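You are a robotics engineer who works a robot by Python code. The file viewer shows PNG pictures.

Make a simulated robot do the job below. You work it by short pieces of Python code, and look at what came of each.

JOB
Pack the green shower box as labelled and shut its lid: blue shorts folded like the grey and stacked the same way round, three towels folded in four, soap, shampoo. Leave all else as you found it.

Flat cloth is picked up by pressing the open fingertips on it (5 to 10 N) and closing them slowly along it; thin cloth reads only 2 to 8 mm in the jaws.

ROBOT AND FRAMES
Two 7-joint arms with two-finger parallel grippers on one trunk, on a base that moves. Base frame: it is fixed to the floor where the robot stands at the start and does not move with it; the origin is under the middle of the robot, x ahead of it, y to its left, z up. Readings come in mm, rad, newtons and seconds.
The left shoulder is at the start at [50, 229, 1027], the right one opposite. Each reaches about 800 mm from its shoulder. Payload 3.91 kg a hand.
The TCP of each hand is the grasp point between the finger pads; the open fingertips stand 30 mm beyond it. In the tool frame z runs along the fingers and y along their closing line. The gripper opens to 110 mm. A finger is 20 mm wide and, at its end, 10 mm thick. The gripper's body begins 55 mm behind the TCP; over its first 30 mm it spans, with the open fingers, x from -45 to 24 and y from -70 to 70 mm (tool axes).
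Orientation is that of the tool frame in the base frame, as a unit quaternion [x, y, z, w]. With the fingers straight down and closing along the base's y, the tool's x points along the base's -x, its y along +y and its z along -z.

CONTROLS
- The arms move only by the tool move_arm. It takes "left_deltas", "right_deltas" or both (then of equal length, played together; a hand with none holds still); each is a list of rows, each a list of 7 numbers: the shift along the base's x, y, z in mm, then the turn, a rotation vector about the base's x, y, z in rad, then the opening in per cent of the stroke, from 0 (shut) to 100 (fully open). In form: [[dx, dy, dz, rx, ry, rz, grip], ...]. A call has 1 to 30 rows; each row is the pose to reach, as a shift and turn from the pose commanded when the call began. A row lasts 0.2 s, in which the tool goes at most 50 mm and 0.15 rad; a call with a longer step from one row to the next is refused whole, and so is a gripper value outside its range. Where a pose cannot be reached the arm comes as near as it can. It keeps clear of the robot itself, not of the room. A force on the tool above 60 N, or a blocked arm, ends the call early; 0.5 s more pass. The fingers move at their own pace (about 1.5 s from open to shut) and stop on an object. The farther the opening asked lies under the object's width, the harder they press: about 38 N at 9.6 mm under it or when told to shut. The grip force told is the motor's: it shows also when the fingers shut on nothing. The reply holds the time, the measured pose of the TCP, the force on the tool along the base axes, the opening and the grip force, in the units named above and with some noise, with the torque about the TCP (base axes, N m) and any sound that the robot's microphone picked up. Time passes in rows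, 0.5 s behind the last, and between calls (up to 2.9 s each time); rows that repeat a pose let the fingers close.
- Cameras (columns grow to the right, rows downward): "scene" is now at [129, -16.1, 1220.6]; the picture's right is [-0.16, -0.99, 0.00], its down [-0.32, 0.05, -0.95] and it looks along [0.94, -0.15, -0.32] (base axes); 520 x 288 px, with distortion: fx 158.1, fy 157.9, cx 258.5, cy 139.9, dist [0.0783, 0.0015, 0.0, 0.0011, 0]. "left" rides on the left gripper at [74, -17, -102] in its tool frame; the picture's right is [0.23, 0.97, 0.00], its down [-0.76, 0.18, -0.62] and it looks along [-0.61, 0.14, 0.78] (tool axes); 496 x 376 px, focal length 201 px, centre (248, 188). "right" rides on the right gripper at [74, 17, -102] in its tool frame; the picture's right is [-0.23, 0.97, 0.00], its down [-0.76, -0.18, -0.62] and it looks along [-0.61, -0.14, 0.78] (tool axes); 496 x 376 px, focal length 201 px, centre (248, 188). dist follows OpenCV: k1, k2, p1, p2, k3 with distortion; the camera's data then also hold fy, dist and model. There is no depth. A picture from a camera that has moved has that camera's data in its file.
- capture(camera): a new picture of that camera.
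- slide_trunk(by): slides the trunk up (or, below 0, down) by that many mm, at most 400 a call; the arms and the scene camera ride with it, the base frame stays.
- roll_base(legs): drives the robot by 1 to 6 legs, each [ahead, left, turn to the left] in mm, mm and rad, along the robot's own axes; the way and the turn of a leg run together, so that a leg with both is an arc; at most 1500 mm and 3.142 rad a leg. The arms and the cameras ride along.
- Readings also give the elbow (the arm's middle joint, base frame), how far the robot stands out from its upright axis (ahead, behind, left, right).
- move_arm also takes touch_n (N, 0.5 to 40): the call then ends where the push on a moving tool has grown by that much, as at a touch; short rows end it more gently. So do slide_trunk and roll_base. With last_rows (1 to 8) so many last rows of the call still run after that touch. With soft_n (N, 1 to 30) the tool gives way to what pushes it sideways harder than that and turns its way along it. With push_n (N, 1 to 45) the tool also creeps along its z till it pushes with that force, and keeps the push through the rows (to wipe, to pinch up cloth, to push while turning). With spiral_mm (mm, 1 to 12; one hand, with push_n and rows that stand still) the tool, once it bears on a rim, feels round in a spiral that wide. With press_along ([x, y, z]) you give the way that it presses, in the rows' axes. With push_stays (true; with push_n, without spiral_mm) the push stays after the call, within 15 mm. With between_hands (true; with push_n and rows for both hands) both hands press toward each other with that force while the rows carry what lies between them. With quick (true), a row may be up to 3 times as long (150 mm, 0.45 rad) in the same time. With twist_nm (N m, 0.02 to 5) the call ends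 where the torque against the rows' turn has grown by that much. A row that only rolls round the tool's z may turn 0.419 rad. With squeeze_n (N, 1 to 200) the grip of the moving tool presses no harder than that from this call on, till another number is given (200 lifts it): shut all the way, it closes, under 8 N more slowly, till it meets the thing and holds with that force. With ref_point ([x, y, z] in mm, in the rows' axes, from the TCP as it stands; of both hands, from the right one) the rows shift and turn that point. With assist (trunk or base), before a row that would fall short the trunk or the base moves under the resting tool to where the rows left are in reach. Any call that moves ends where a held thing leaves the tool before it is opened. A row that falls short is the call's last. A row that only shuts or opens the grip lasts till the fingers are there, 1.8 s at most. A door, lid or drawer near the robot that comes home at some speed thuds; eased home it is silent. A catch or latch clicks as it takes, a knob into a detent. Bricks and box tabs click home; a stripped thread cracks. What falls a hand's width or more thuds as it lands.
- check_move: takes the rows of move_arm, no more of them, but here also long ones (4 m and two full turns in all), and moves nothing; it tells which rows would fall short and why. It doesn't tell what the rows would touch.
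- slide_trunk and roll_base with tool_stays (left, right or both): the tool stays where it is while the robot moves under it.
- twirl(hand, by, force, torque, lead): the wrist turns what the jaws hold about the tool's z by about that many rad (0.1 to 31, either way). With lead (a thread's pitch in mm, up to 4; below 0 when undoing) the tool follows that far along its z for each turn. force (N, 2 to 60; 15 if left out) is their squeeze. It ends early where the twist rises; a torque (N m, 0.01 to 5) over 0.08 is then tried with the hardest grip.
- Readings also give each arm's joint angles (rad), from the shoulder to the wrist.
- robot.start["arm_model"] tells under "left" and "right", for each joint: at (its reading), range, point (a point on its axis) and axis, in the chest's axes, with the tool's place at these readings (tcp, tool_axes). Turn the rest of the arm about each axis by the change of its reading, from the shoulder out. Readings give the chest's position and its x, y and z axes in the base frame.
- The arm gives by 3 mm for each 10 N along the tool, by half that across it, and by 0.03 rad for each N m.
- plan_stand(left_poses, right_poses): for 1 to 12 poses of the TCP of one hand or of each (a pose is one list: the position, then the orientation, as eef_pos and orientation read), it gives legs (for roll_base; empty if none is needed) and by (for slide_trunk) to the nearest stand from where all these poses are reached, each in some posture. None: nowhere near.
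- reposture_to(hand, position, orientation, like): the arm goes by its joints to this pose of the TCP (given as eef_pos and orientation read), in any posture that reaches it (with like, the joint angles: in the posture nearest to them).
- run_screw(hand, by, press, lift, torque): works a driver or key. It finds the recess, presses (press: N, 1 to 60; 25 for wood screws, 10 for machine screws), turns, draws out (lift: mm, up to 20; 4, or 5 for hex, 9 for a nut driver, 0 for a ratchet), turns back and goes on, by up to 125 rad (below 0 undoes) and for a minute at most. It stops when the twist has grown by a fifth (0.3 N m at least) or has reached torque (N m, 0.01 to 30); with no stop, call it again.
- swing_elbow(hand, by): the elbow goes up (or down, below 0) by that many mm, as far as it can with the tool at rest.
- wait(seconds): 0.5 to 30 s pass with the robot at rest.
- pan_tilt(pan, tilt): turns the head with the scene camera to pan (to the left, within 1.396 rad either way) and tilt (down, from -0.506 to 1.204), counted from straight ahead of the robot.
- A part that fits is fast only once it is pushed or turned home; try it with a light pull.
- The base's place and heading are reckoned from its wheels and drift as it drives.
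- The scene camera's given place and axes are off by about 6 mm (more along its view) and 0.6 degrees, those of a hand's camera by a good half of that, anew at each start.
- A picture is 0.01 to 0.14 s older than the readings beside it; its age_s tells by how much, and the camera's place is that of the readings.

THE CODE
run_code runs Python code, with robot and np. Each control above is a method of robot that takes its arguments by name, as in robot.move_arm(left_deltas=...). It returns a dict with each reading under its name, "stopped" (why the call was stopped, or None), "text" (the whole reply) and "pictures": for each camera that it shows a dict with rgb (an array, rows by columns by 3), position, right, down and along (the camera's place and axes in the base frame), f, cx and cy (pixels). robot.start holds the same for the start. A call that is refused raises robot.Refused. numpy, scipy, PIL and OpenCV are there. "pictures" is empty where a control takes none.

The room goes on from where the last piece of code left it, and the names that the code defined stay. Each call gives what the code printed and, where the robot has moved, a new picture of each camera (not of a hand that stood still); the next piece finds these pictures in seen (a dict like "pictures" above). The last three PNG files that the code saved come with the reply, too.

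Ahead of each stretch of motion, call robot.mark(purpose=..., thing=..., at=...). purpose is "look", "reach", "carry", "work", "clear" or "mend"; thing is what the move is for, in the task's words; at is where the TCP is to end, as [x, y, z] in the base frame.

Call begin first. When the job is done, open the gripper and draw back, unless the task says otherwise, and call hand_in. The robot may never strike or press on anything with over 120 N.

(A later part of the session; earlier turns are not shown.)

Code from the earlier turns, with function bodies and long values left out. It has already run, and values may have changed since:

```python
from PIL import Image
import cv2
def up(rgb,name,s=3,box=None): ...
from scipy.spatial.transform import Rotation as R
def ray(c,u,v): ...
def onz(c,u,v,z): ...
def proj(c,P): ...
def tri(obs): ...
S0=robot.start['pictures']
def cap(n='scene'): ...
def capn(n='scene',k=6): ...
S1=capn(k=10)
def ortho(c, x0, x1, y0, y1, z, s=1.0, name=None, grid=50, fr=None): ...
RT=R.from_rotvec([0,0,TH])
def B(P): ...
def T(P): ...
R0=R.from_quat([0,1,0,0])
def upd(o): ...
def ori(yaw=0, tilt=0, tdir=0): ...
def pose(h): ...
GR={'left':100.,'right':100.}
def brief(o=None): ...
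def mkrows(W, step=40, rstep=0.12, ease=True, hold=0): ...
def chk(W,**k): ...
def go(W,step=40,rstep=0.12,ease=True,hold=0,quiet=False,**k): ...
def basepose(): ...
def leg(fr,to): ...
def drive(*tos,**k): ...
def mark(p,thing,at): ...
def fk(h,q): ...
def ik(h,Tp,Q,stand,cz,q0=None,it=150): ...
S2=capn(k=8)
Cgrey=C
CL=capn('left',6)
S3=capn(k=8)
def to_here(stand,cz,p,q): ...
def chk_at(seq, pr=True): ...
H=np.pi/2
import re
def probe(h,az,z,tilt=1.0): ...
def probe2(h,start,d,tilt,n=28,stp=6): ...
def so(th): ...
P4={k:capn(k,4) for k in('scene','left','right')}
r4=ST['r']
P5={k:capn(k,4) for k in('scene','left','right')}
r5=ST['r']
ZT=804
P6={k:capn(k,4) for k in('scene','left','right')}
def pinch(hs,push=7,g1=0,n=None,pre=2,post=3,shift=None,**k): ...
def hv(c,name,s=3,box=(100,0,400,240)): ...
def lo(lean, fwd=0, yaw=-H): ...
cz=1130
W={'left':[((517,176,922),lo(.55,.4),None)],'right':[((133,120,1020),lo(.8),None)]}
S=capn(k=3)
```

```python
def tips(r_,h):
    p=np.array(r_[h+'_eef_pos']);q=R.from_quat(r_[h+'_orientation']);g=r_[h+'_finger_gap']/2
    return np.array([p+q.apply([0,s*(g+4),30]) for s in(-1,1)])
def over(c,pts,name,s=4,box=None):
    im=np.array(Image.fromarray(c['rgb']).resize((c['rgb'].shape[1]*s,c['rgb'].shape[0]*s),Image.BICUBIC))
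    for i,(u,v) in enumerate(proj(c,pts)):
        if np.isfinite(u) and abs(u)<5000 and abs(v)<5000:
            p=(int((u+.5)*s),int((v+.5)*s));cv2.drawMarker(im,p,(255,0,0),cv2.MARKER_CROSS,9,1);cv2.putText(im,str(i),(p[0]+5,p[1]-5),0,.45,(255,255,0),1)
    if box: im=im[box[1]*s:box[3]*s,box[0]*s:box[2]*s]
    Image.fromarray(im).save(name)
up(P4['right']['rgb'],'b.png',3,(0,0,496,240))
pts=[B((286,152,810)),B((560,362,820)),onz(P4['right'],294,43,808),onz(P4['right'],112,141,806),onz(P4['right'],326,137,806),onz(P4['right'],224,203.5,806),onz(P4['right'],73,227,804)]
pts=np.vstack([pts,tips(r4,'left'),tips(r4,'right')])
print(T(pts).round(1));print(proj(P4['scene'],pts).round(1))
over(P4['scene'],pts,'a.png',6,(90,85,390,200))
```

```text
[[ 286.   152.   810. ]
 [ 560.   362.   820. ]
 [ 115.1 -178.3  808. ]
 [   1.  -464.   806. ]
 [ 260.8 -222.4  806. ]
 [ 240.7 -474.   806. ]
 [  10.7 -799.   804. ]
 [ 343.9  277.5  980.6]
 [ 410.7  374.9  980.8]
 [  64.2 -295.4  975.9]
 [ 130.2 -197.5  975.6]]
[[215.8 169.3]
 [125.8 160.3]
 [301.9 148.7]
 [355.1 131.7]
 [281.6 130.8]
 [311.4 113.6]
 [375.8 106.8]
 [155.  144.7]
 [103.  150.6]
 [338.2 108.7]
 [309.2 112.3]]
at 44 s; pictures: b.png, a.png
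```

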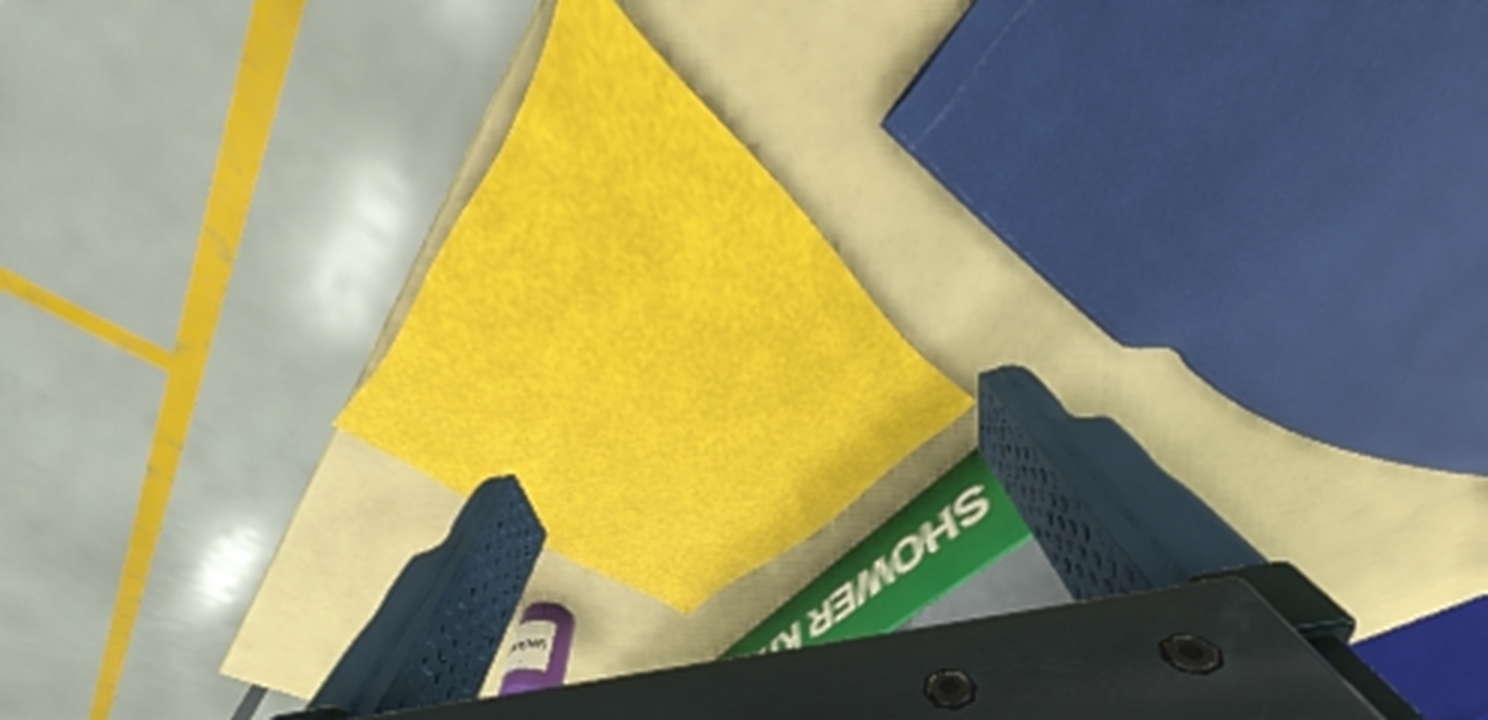

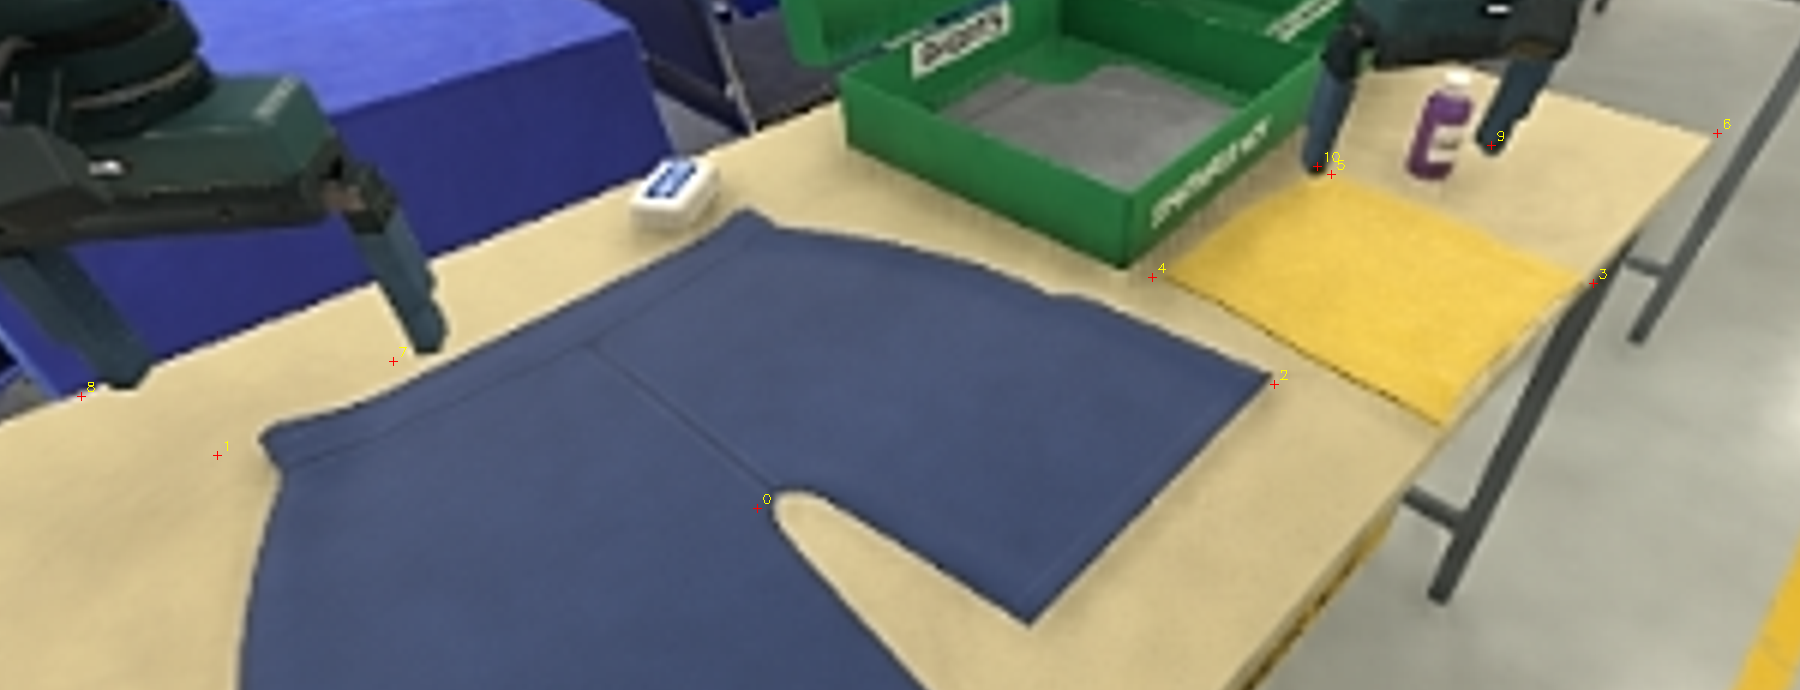

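```python
from scipy.optimize import least_squares
def corr(c,x):
    c=dict(c);M=np.array([c['right'],c['down'],c['along']],float).T
    c['position']=np.array(c['position'])+M@x[:3];M2=M@R.from_rotvec(x[3:6]).as_matrix()
    c['right'],c['down'],c['along']=M2.T
    if len(x)>6:
        c['f']=c['f']*(1+x[6])
        if 'fy' in c:c['fy']=c['fy']*(1+x[6])
    return c
rS=robot.start
rS1={'left_eef_pos':[513.2,257.9,1010.5],'left_orientation':[0.003,1,0,-0.001],'left_finger_gap':110.1,'right_eef_pos':[370.3,-187,966.2],'right_orientation':[-0.001,1,0.001,0.001],'right_finger_gap':110.1}
FIX=[] # (camname, cam, 3D, px, sigma px)
for c,r_,h,i,px in [(P4['scene'],r4,'left',0,(161.2,142)),(P4['scene'],r4,'left',1,(110.3,147.8)),(P4['scene'],r4,'right',0,(338,109.3)),(P4['scene'],r4,'right',1,(308.7,112.5)),
   (S0['scene'],rS,'left',1,(95.3,188)),(S0['scene'],rS,'left',0,(154.7,183)),(S0['scene'],rS,'right',1,(290.7,226.7)),(S0['scene'],rS,'right',0,(344,221.7)),
   (S1,rS1,'left',1,(134.7,178)),(S1,rS1,'left',0,(175.7,172)),(S1,rS1,'right',1,(275.7,199.7))]:
    FIX.append(('scene',c,tips(r_,h)[i],px,1.2))
# finger tip corners in the hand cameras, from the rectified views
def tipc(r_,h,sx,sy):
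    p=np.array(r_[h+'_eef_pos']);q=R.from_quat(r_[h+'_orientation']);return p+q.apply([sx*9.7,sy*r_[h+'_finger_gap']/2,30])
def pxT(c,u,v,z): return proj(c,B((u,v,z)))[0]
for h,c,r_,z,L in [('left',P5['left'],r5,820,[(1,1,574,320),(-1,1,574.5,291),(1,-1,501.5,320)]),('right',P5['right'],r5,820,[(1,1,153,414),(1,-1,81,414),(-1,-1,81,385)]),
                   ('left',CL,None,818,[]),]:
    for sx,sy,u,v in L: FIX.append((h,c,tipc(r_,h,sx,sy),pxT(c,u,v,z),1.0))
PTS={'crotch':([('scene',P4['scene'],(219.2,166.5)),('left',P4['left'],(105,81)),('left',CL,pxT(CL,284,157,818)),('scene',S3,pxT(S3,291,140,818)),('scene',S1,pxT(S1,290,139,818))],809),
 'wL':([('scene',P4['scene'],(132.8,157.3)),('left',P5['left'],pxT(P5['left'],560.5,360.5,820)),('left',P6['left'],pxT(P6['left'],563.5,357.5,810)),('left',P4['left'],(300,190)),('scene',S1,pxT(S1,586,347,818))],None),
 'hR':([('scene',P4['scene'],(301.5,147)),('right',P4['right'],(293.7,41)),('scene',S3,pxT(S3,126,-176,818))],810),
 'hL':([('right',P5['right'],pxT(P5['right'],80,452,820)),('scene',S0['scene'],pxT(S0['scene'],90,441,818)),('left',S0['left'],(250.5,207))],811),
 'y1':([('scene',P4['scene'],(353.2,130.7)),('right',P4['right'],(110.7,141)),('scene',S2,pxT(S2,13,-455,818)),('scene',S1,pxT(S1,6,-450,818))],806),
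 'y2':([('scene',P4['scene'],(283.5,130.2)),('right',P4['right'],(324.7,134)),('scene',S3,pxT(S3,258,-219,818))],806),
 'y3':([('right',P4['right'],(229.7,204)),('scene',S2,pxT(S2,254,-462,818))],806),
 'tc':([('scene',P4['scene'],(374.8,107.7)),('right',P4['right'],(73.3,224)),('scene',S1,(431.5,173.3))],804),
 'teal':([('left',CL,pxT(CL,325,635,818)),('scene',S2,pxT(S2,336,622,818)),('left',P4['left'],(409,110)),('scene',S1,pxT(S1,332,623,818))],None),
 'wR':([('right',Cgrey,(496-1-172/3,376-1-687/3)),('scene',S3,pxT(S3,591,-33,818))],820)}
names=list(PTS);IDX={'scene':slice(0,7),'left':slice(7,14),'right':slice(14,21)}
def res(x):
    e=[]
    for n,c,P,px,s in FIX: e+=list((proj(corr(c,x[IDX[n]]),P)[0]-px)/s)
    for i,k in enumerate(names):
        P=x[21+3*i:24+3*i]
        for n,c,px in PTS[k][0]: e+=list((proj(corr(c,x[IDX[n]]),P)[0]-px)/(1.0 if n=='scene' else 2.5))
        if PTS[k][1]: e.append((P[2]-PTS[k][1])/2.5)
    e+=list(x[:7]/[6,6,12,.012,.012,.012,.01]);e+=list(x[7:14]/[3,3,5,.007,.007,.007,.004]);e+=list(x[14:21]/[3,3,5,.007,.007,.007,.004])
    return np.array(e)
x0=np.r_[np.zeros(21),np.concatenate([onz(PTS[k][0][0][1],*PTS[k][0][0][2],812) for k in names])]
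sol=least_squares(res,x0,loss='soft_l1');np.set_printoptions(suppress=True,linewidth=160)
for n in IDX: print(n,sol.x[IDX[n]].round(4))
for i,k in enumerate(names): print(k,T(sol.x[21+3*i:24+3*i]).round(1))
print(res(sol.x).round(1))
```

```text
scene [ -4.7388  -0.6412 -14.935   -0.0086   0.0001  -0.014    0.0008]
left [-1.0665 -0.0444 -1.5728  0.009  -0.0002 -0.001  -0.0011]
right [ 1.0094  1.6348  3.9374 -0.0042  0.0015 -0.0004 -0.0004]
crotch [283.5 149.  808.3]
wL [562.1 359.1 810.8]
hR [ 117.7 -179.5  809.9]
hL [ 76.6 445.8 810.4]
y1 [   5.8 -467.7  806.9]
y2 [ 256.1 -223.4  806.3]
y3 [ 255.4 -473.7  806. ]
tc [  12.9 -794.   803.7]
teal [431.4 759.  625.3]
wR [580.3 -32.6 818.9]
[ -1.   -0.    0.1  -0.7   0.1  -0.    0.8  -0.1  -0.8   0.6  -1.6   0.3   1.8  -0.3  -0.1  -0.5   1.2  -0.3   0.1  -0.2   0.2  -0.7  -0.3  -0.1  -0.7  -0.1
   2.1  -0.   -0.7   0.2   0.4  -0.2   0.4  -0.   -0.5   0.5  -0.9   0.4  -0.4   0.3  -0.3  -0.1  -0.5   0.4  -0.3  -0.6   0.4   0.2   0.5   0.    0.3  -0.2
  -0.7  -0.6   0.9   0.1   0.2   0.4   0.    0.3   0.   -0.   -0.5  -0.2   0.2  -0.3  -0.8   0.3  -0.3   0.6   0.3   0.3   0.4  -1.3   0.    1.4   0.9   0.4
  -0.4   0.1  -0.3  -0.2   0.2  -0.1   0.1  -0.6   0.2  -0.4  -0.   -0.   -0.1   0.1  -0.3   0.4  -0.1  -0.   -0.1 -18.    3.2  14.   -0.4  28.1 -39.8  -0.2
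  10.    0.7   0.2   1.1  -0.4  -0.4  -0.8  -0.1  -1.2  -0.7   0.   -1.2   0.1  -0.4  -0.   -0.3   1.3  -0.   -0.1  -0.3   0.3   0.5   0.8  -0.6   0.2  -0.1
  -0.1]
at 44 s; pictures: none, as the robot has not moved
```

```python
PTS['teal']=([o_ for o_ in PTS['teal'][0] if o_[1] is not P4['left']],None)
sol=least_squares(res,x0,loss='soft_l1')
CAL={n:sol.x[IDX[n]].copy() for n in IDX};print(CAL,np.abs(res(sol.x)).max())
for i,k in enumerate(names): print(k,T(sol.x[21+3*i:24+3*i]).round(1))
def cap(n='scene'): return corr(robot.capture(camera=n)['pictures'][n],CAL[n])
S=capn(k=3)
ortho(S,0,720,-300,400,ZT+6,1.6,'b.png',50,B);
W={'left':[((522,-2,885),lo(.8,.5),None)],'right':[((138,-135,950),lo(1.45),None)]}
o=chk(W,step=25)
```

```text
{'scene': array([ -1.07088056,   0.06313069, -13.18774116,  -0.00708505,  -0.00525155,  -0.01130148,  -0.00374383]), 'left': array([-0.11790518, -1.45072194,  0.70012201,  0.00230884, -0.0041735 , -0.00185146, -0.00035086]), 'right': array([ 0.85781215,  1.77710426,  3.94139671, -0.00319483,  0.00241252,  0.00037594, -0.0003008 ])} 1.6979103701754639
crotch [285.2 149.9 808.1]
wL [560.8 359.6 814.2]
hR [ 117.7 -179.2  809.9]
hL [ 76.6 446.5 810.7]
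y1 [   6.3 -466.3  806.9]
y2 [ 256.2 -223.   806.3]
y3 [ 255.2 -472.3  806. ]
tc [  12.8 -789.7  803.6]
teal [327.2 647.2 803. ]
wR [580.8 -31.7 818.9]
7 rows: every row is in reach
at 44 s; pictures: scene, b.png
```

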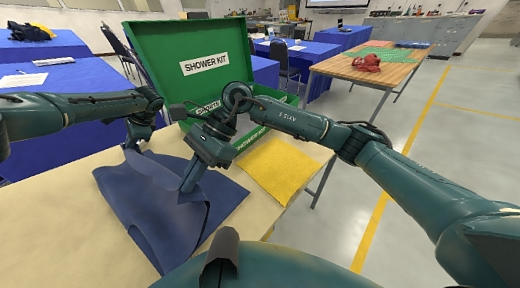

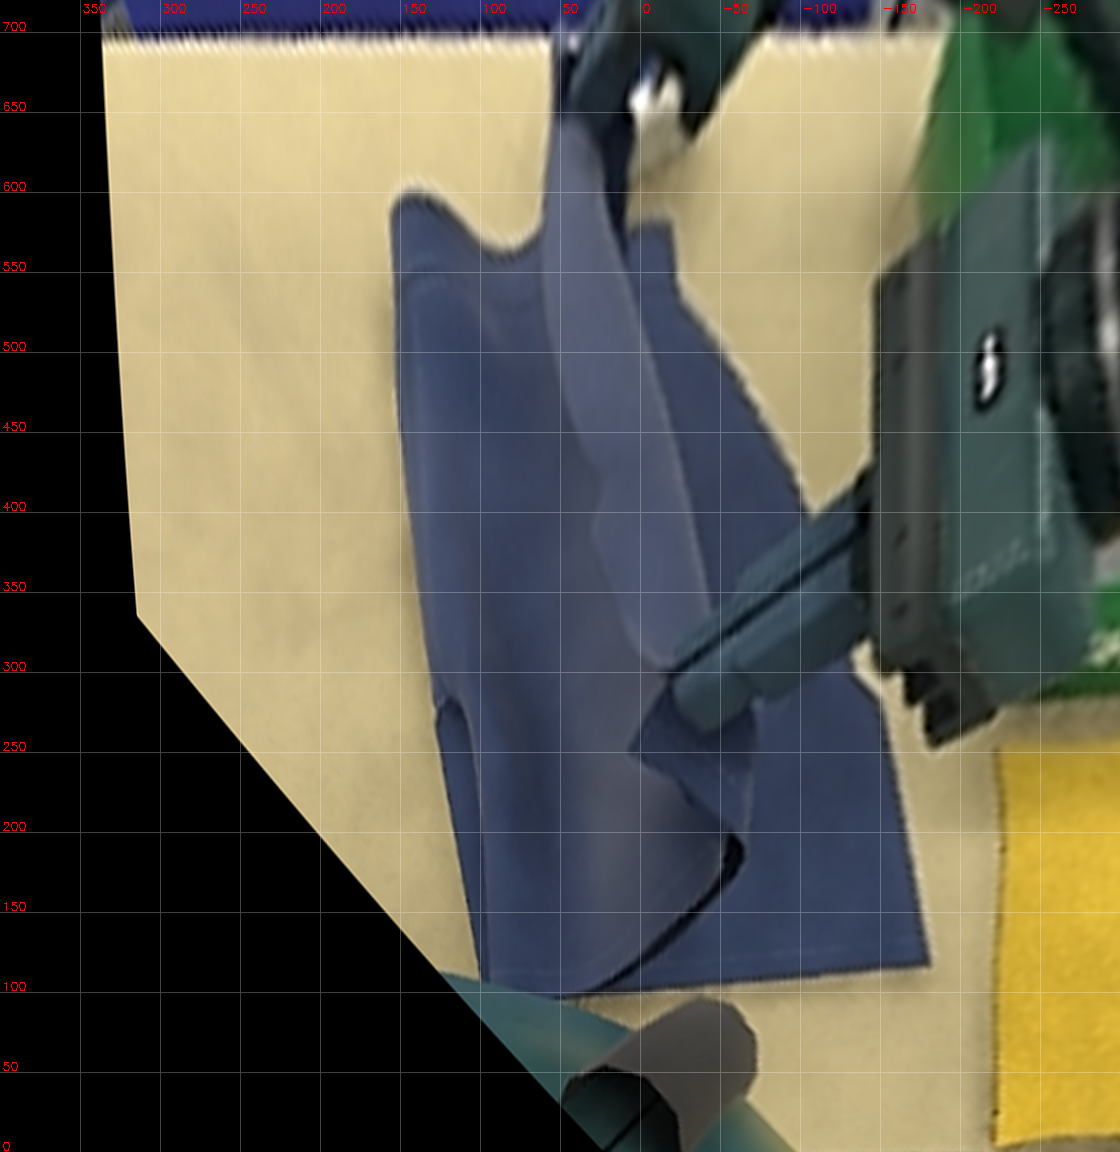

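```python
def tp(p,q,g=None): # waypoint given by the fingertips' place
    return (np.array(p,float)-30*(RT.inv()*q).apply([0,0,1]),q,g)
W={'left':[tp((533,15,868),lo(.85,.5))],'right':[tp((152,-92,930),lo(1.5))]}
chk(W,step=25)
mark("work","blue shorts",W['right'][0][0])
go(W,step=25,rstep=.1)
S=capn(k=3)
up(S['rgb'],'a.png',5,(60,60,340,260))
```

```text
7 rows: every row is in reach
t=46.5 stopped=None
 left T[518.   -5.6 886.2] z-axis[ 0.48  0.66 -0.58] yaw -1.96 F[-0.3, 0.1, -0.9] gap 2.6 gf 38.0 elbowT[ 242.   86. 1093.] j[ 1.48  0.1  -2.18  0.5   1.2  -1.59 -0.7 ]
 right T[ 151.9 -121.9  932. ] z-axis[-0.    1.   -0.07] yaw -1.57 F[0.4, -0.2, -0.2] gap 3.5 gf 37.6 elbowT[-147. -329.  929.] j[ 0.78  0.34 -0.89  1.34 -0.88  1.48 -1.46]
 base T[-192.2   86.6] -0.598 chest z 1130 
 left joints allow a turn about the tool's z of: [2.269, -3.665] | right joints allow a turn about the tool's z of: [5.411, -1.571]
at 46 s; pictures: scene, right, left, a.png
```

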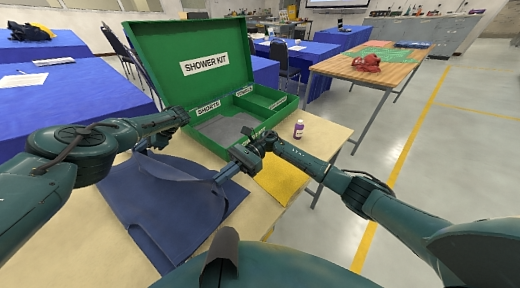

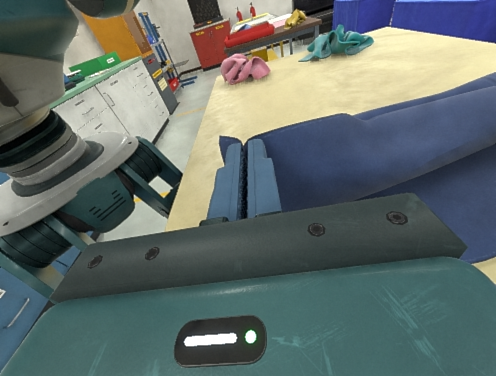

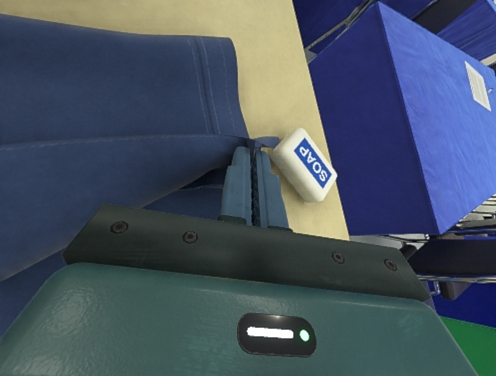

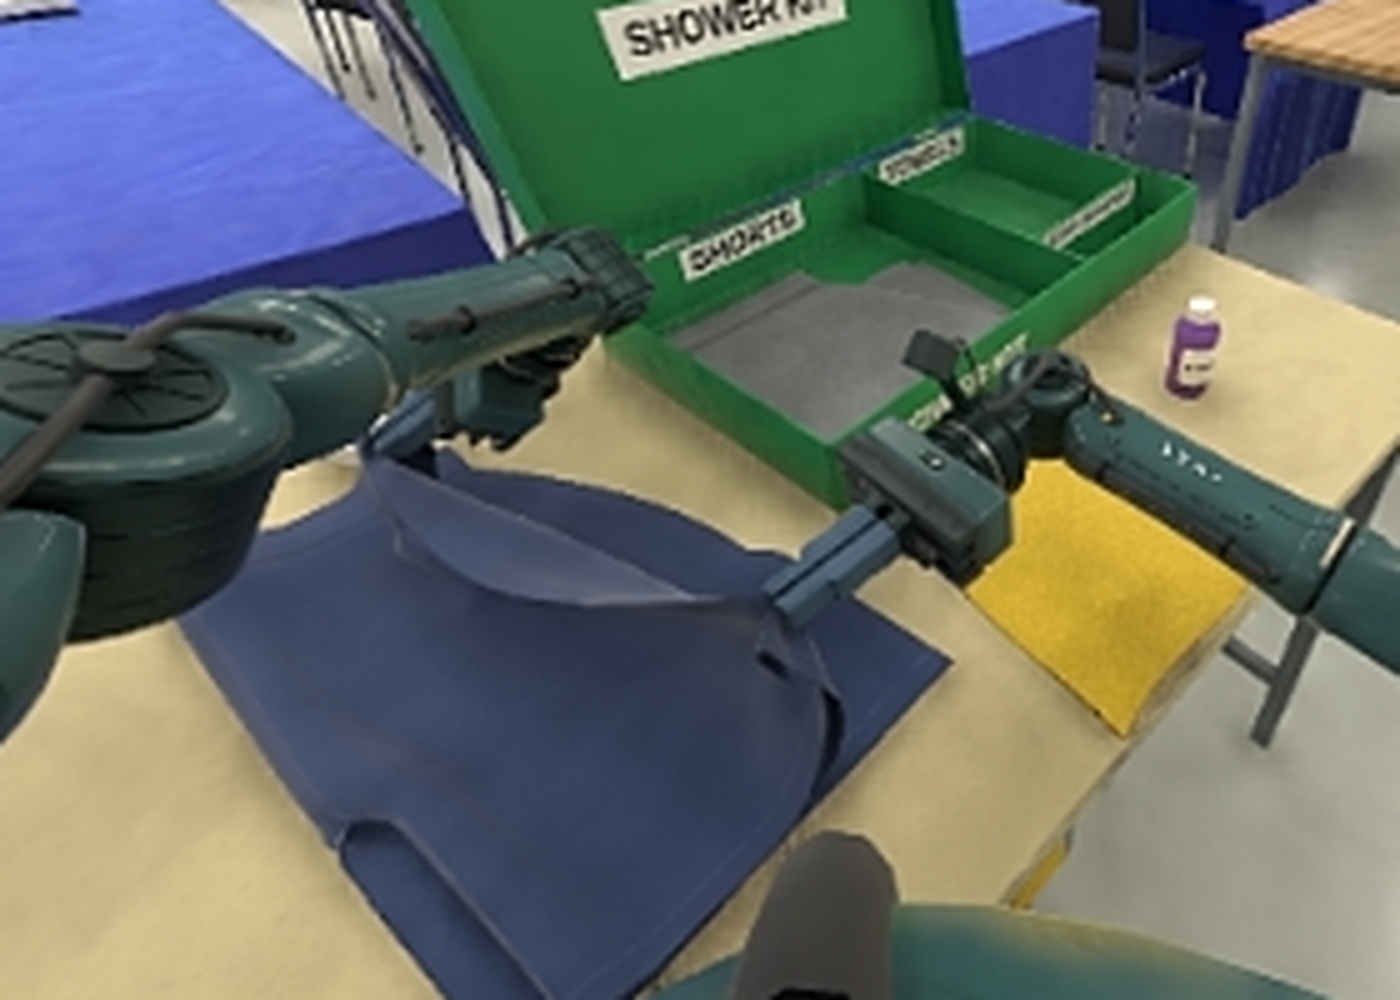

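```python
ortho(S,0,720,-300,400,ZT+10,1.6,'b.png',50,B);
ortho(capn('left',3),300,700,-150,250,ZT+14,2.5,'a.png',50,B);
```

```text
at 47 s; pictures: b.png, a.png
```

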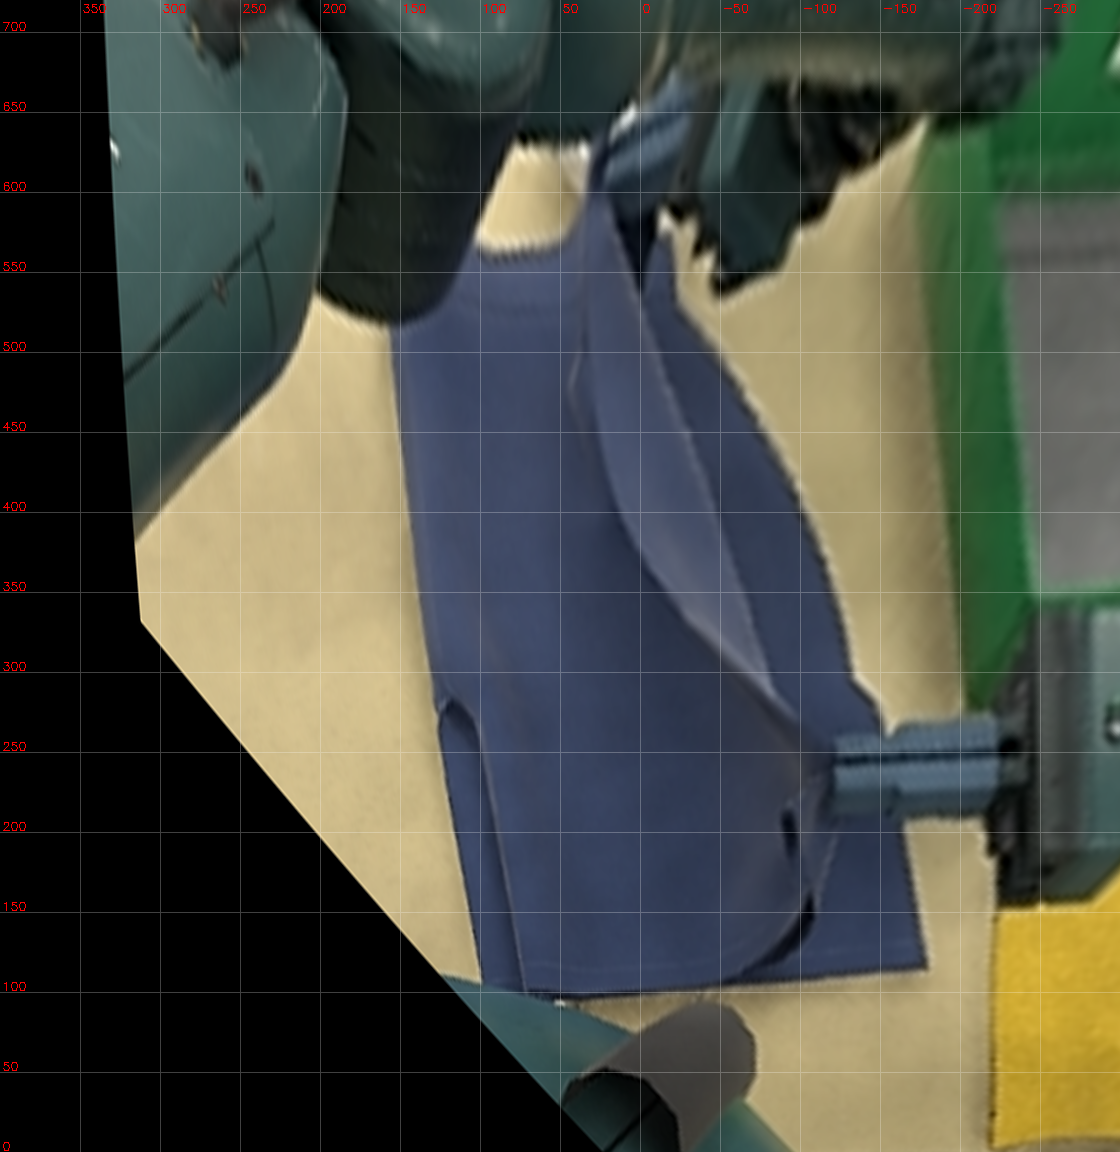

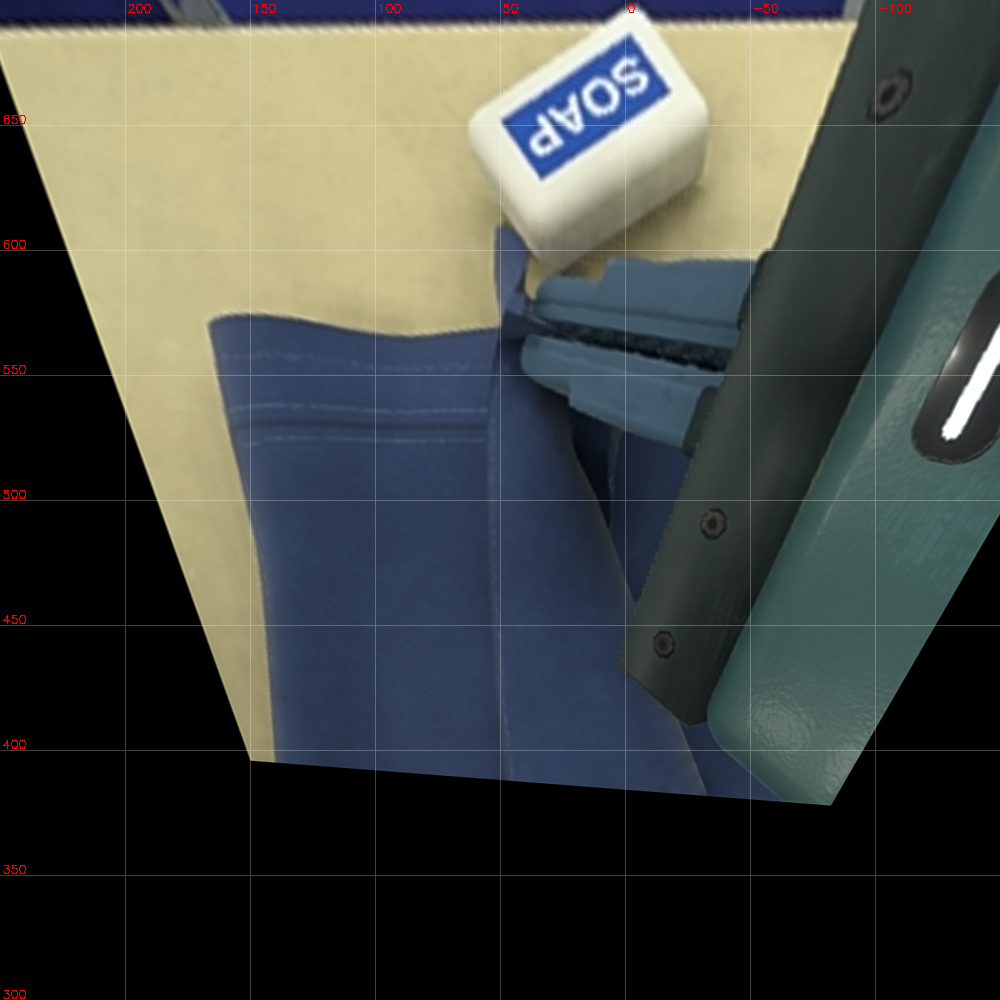

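```python
W={'left':[tp((526,95,935),lo(1.2,.45)),tp((520,160,972),lo(1.5,.45)),tp((524,118,918),lo(1.35,.45)),tp((530,60,868),lo(1.0,.5))],
   'right':[tp((138,30,1020),lo(1.5)),tp((126,128,1075),lo(1.6)),tp((136,52,985),lo(1.6)),tp((148,-48,888),lo(1.35))]}
o=chk(W,step=30)
if 'every' in o['text']:
    mark("mend","blue shorts",W['right'][-1][0])
    go(W,step=30)
    S=capn(k=3)
    up(S['rgb'],'a.png',5,(60,60,340,260))
    ortho(S,0,720,-300,400,ZT+10,1.6,'b.png',50,B);
```

```text
19 rows: every row is in reach
t=51.6 stopped=None
 left T[516.2  37.9 881.5] z-axis[ 0.48  0.74 -0.47] yaw -2.00 F[0.0, 0.4, -1.1] gap 2.6 gf 37.8 elbowT[ 259.  117. 1092.] j[ 1.48  0.22 -2.15  0.68  1.06 -1.69 -0.69]
 right T[147.8 -76.2 894.7] z-axis[ 0.    0.98 -0.22] yaw -1.57 F[0.6, -0.2, -0.2] gap 3.5 gf 38.2 elbowT[-147. -322.  923.] j[ 0.77  0.32 -1.    1.44 -1.03  1.34 -1.42]
 base T[-192.2   86.6] -0.598 chest z 1131 
 left joints allow a turn about the tool's z of: [2.269, -3.84] | right joints allow a turn about the tool's z of: [5.411, -1.571]
at 52 s; pictures: scene, right, left, a.png, b.png
```

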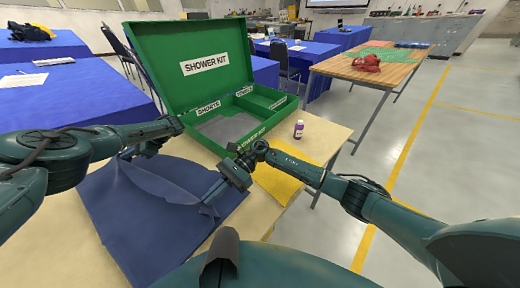

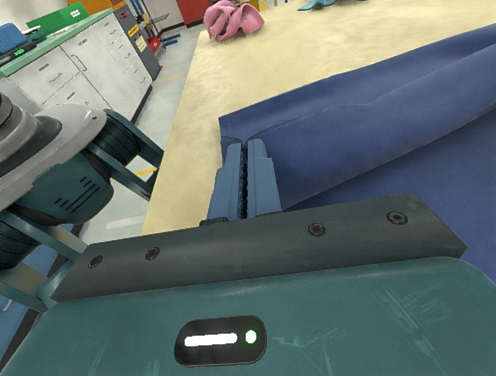

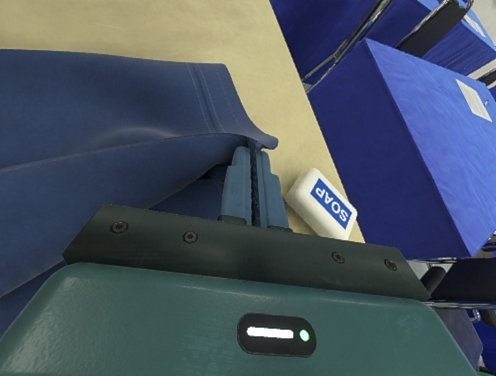

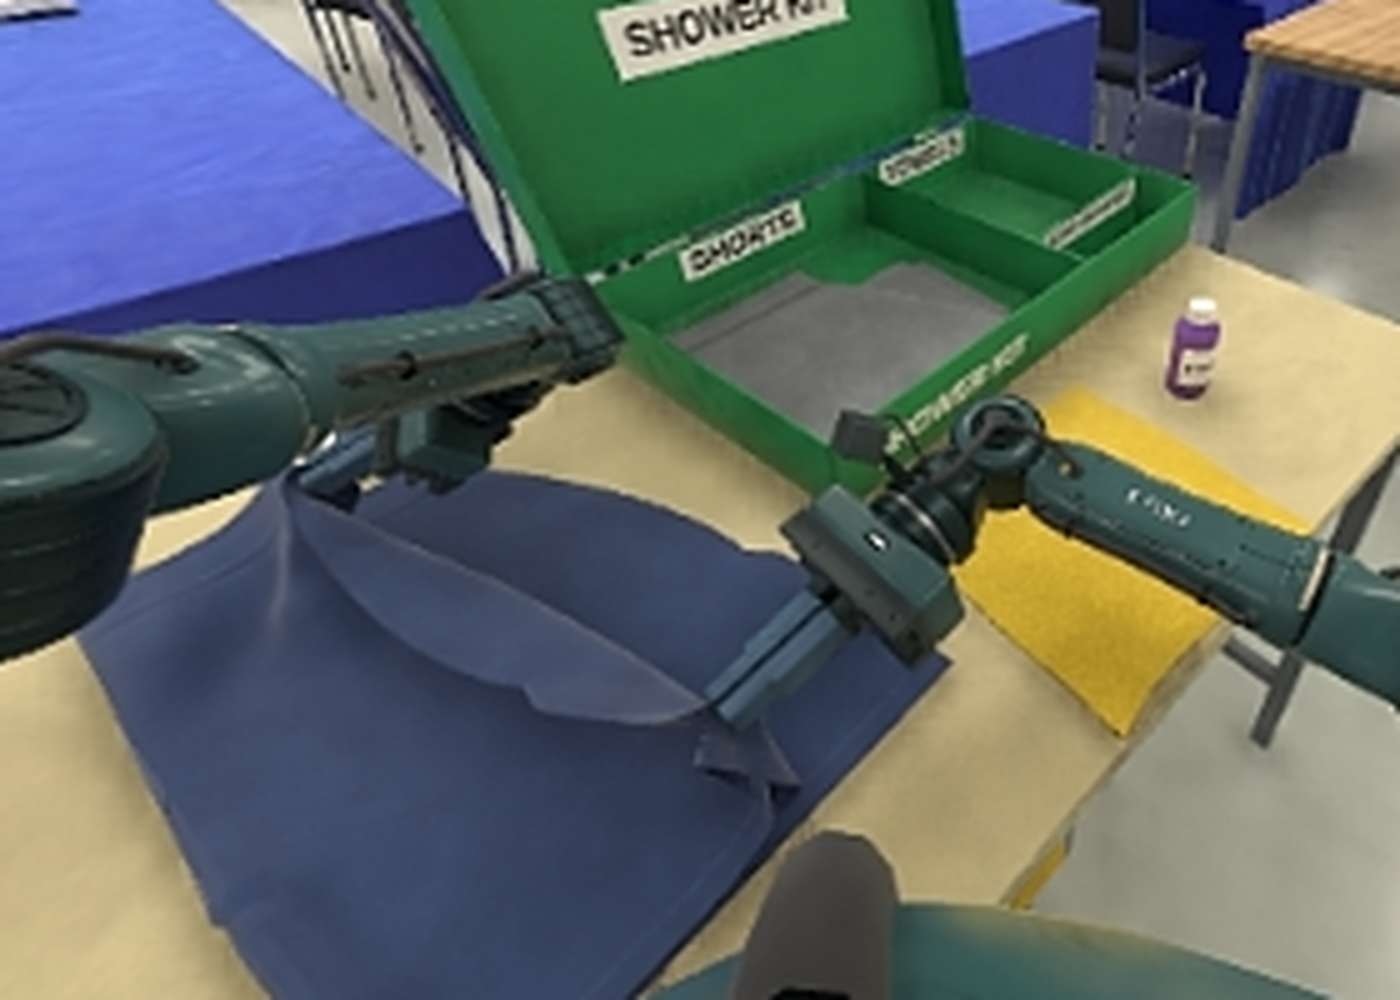

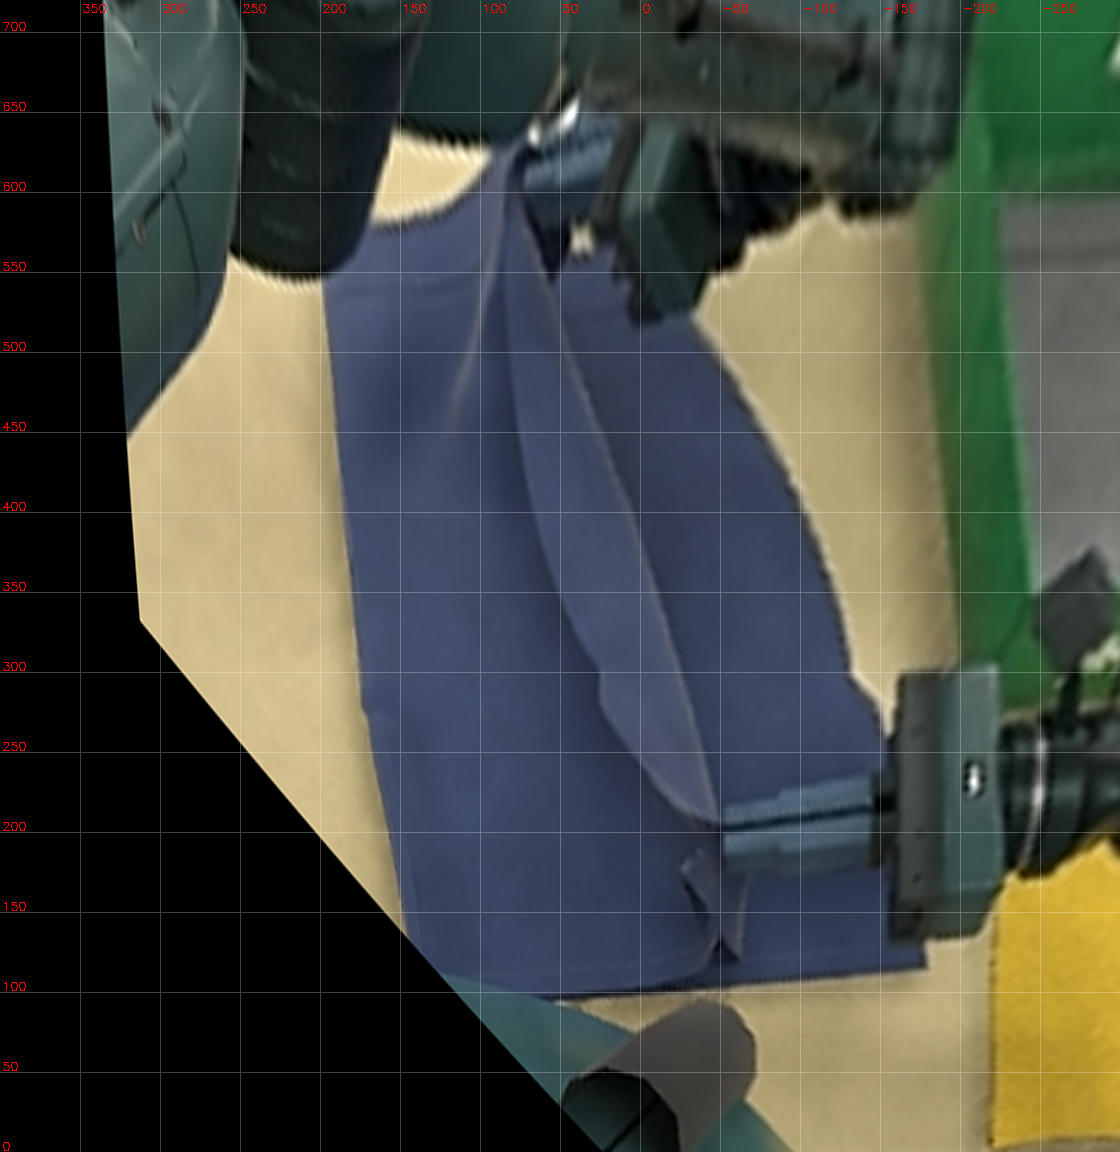

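```python
W={'left':[tp((534,18,852),lo(.9,.5))],'right':[tp((156,-110,872),lo(1.35))]}
o=chk(W,step=15)
mark("work","blue shorts",W['right'][-1][0])
go(W,step=15)
S=capn(k=3)
up(S['rgb'],'a.png',5,(60,60,340,260))
ortho(S,0,720,-300,400,ZT+10,1.6,'b.png',50,B);
```

```text
6 rows: every row is in reach
t=54.0 stopped=None
 left T[519.4  -2.5 868.5] z-axis[ 0.48  0.69 -0.55] yaw -1.98 F[-0.2, 0.2, -0.9] gap 2.6 gf 37.3 elbowT[ 224.   68. 1062.] j[ 1.38  0.03 -2.09  0.29  1.08 -1.57 -0.81]
 right T[ 155.9 -139.5  878.9] z-axis[ 0.    0.98 -0.22] yaw -1.58 F[0.5, 0.5, -0.3] gap 3.5 gf 38.4 elbowT[-146. -332.  934.] j[ 0.81  0.35 -0.96  1.24 -0.98  1.5  -1.55]
 base T[-192.2   86.6] -0.598 chest z 1131 
 left joints allow a turn about the tool's z of: [2.094, -3.84] | right joints allow a turn about the tool's z of: [5.411, -1.571]
at 54 s; pictures: scene, right, left, a.png, b.png
```

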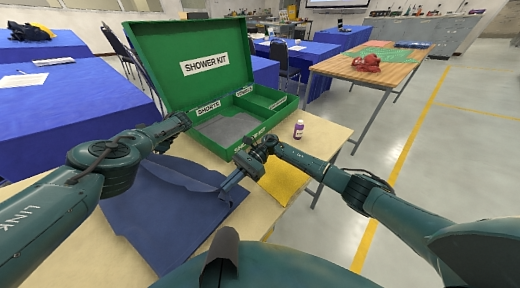

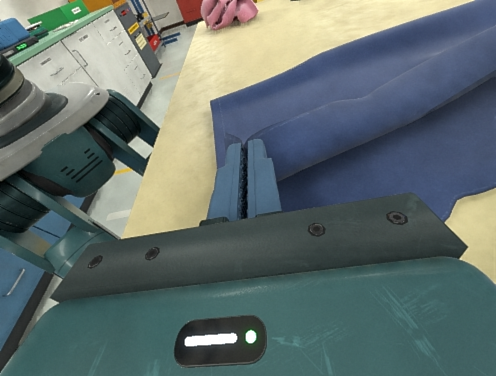

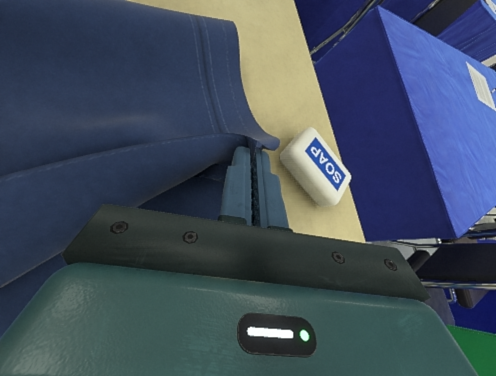

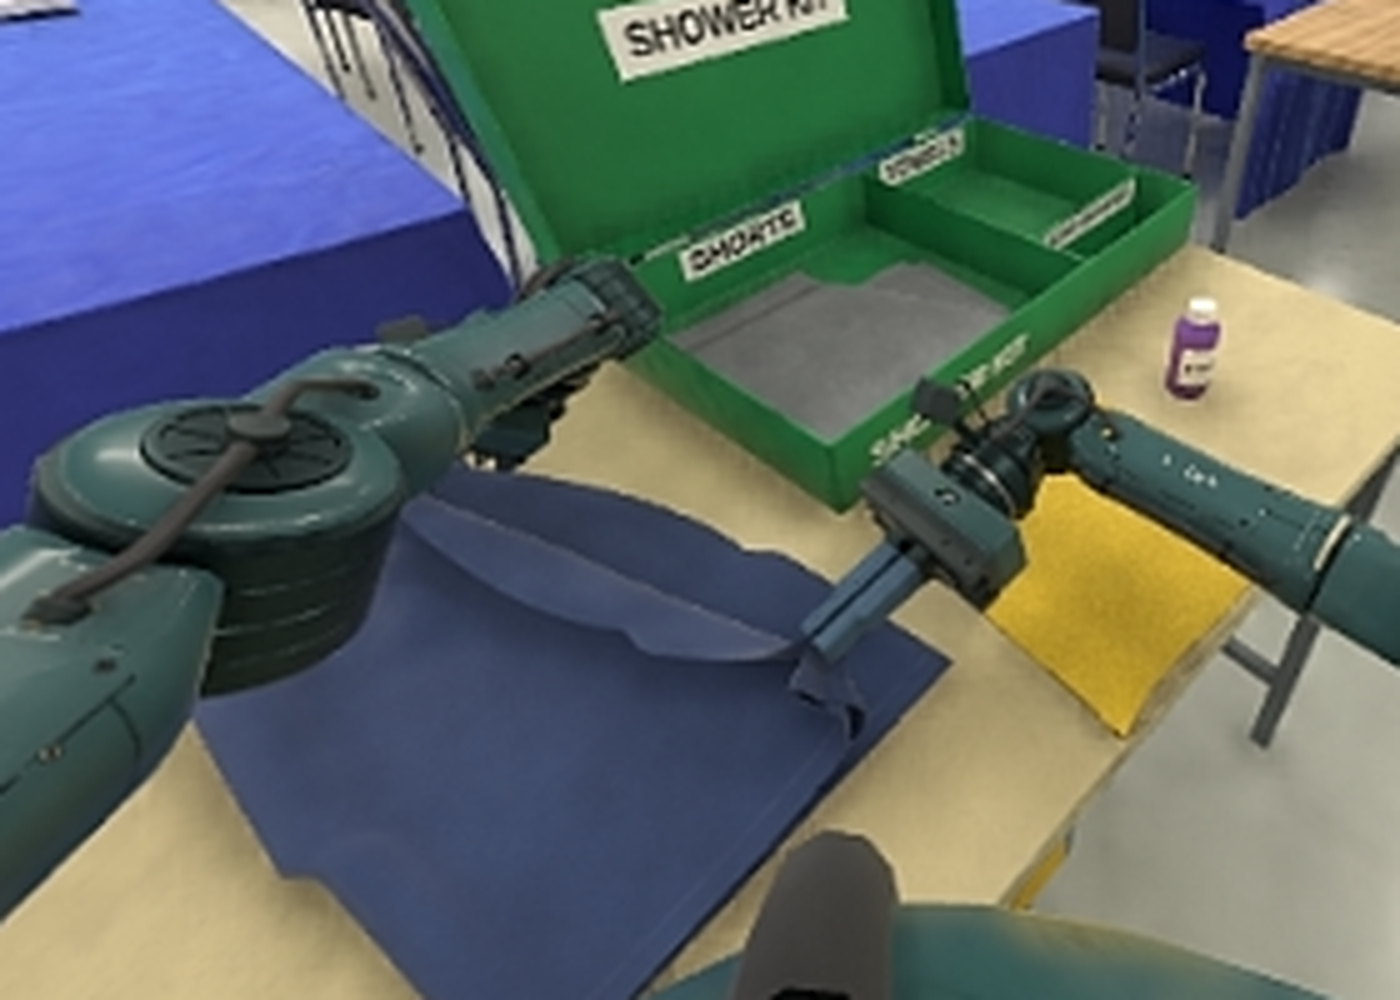

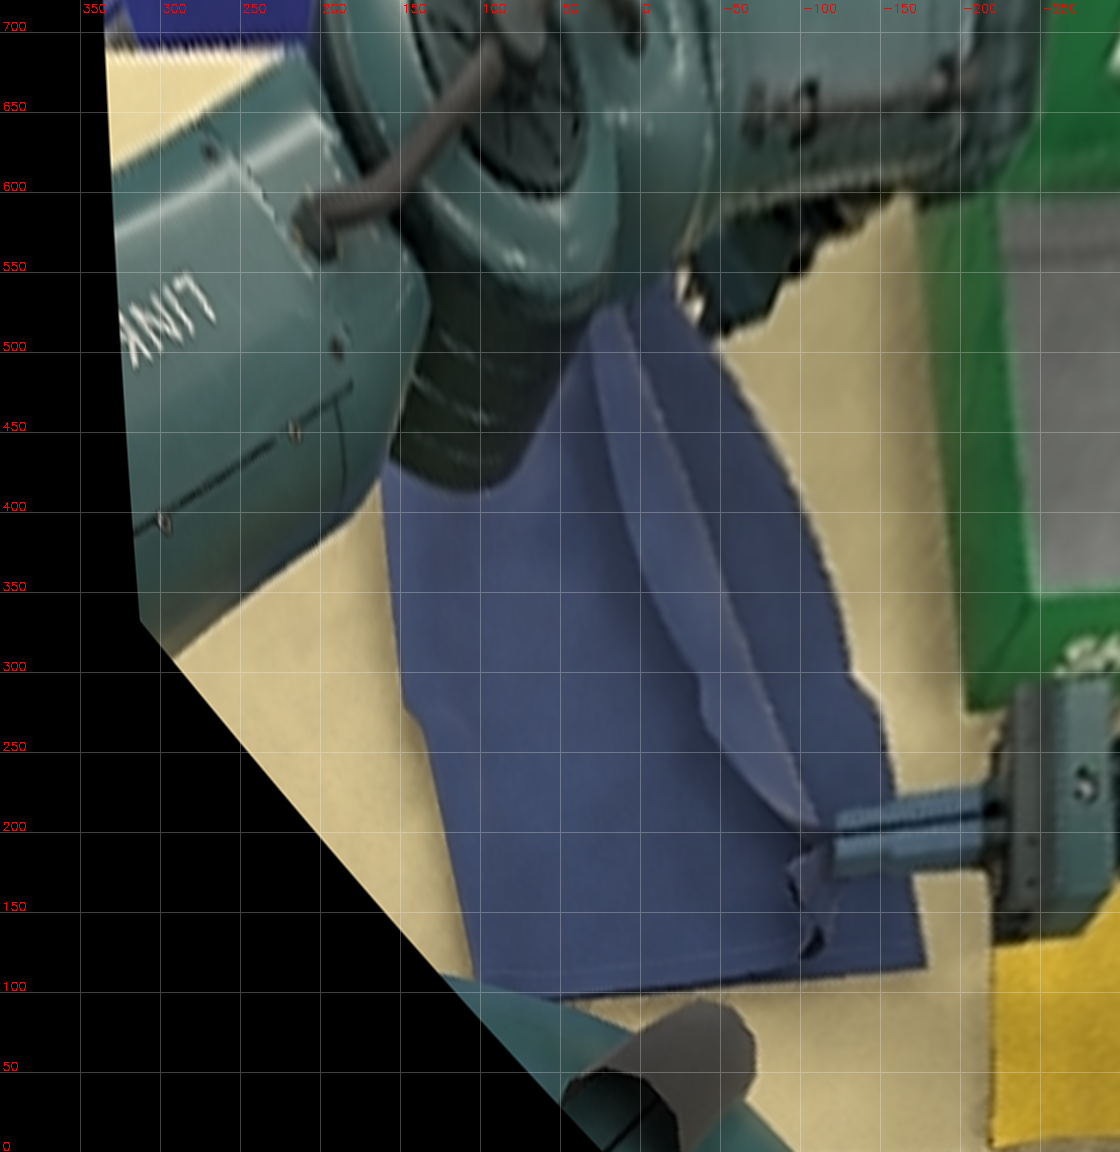

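```python
W={'left':[tp((536,8,838),lo(.82,.5))],'right':[tp((158,-136,846),lo(1.2))]}
o=chk(W,step=12)
go(W,step=12,quiet=True)
mark("clear","blue shorts",(158,-200,890))
W={'left':[(None,None,25),(None,None,25),tp((515,-20,865),lo(.75,.5),25)],'right':[(None,None,28),(None,None,28),tp((158,-185,870),lo(1.1),28)]}
o=upd(robot.move_arm(left_deltas=[[0,0,0,0,0,0,25]],right_deltas=[[0,0,0,0,0,0,28]]));GR.update(left=25,right=28)
W={'left':[tp((515,-20,868),lo(.75,.5))],'right':[tp((158,-185,872),lo(1.1))]}
go(W,step=20)
S=capn(k=3)
up(S['rgb'],'a.png',5,(60,60,340,260))
ortho(S,0,720,-300,400,ZT+10,1.6,'b.png',50,B);
```

```text
4 rows: every row is in reach
t=58.0 stopped=None
 left T[500.4 -38.3 886.4] z-axis[ 0.48  0.6  -0.65] yaw -1.93 F[0.3, 0.3, -0.7] gap 27.8 gf 0.0 elbowT[ 240.   81. 1096.] j[ 1.49  0.09 -2.06  0.54  1.15 -1.6  -0.64]
 right T[ 158.3 -211.8  885.2] z-axis[-0.    0.89 -0.45] yaw -1.57 F[0.1, 0.0, 0.1] gap 30.4 gf 0.1 elbowT[-142. -363.  973.] j[ 0.96  0.43 -1.    1.19 -1.08  1.59 -1.54]
 base T[-192.2   86.6] -0.598 chest z 1130 
 left joints allow a turn about the tool's z of: [2.269, -3.665] | right joints allow a turn about the tool's z of: [5.236, -1.396]
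at 58 s; pictures: scene, right, left, a.png, b.png
```

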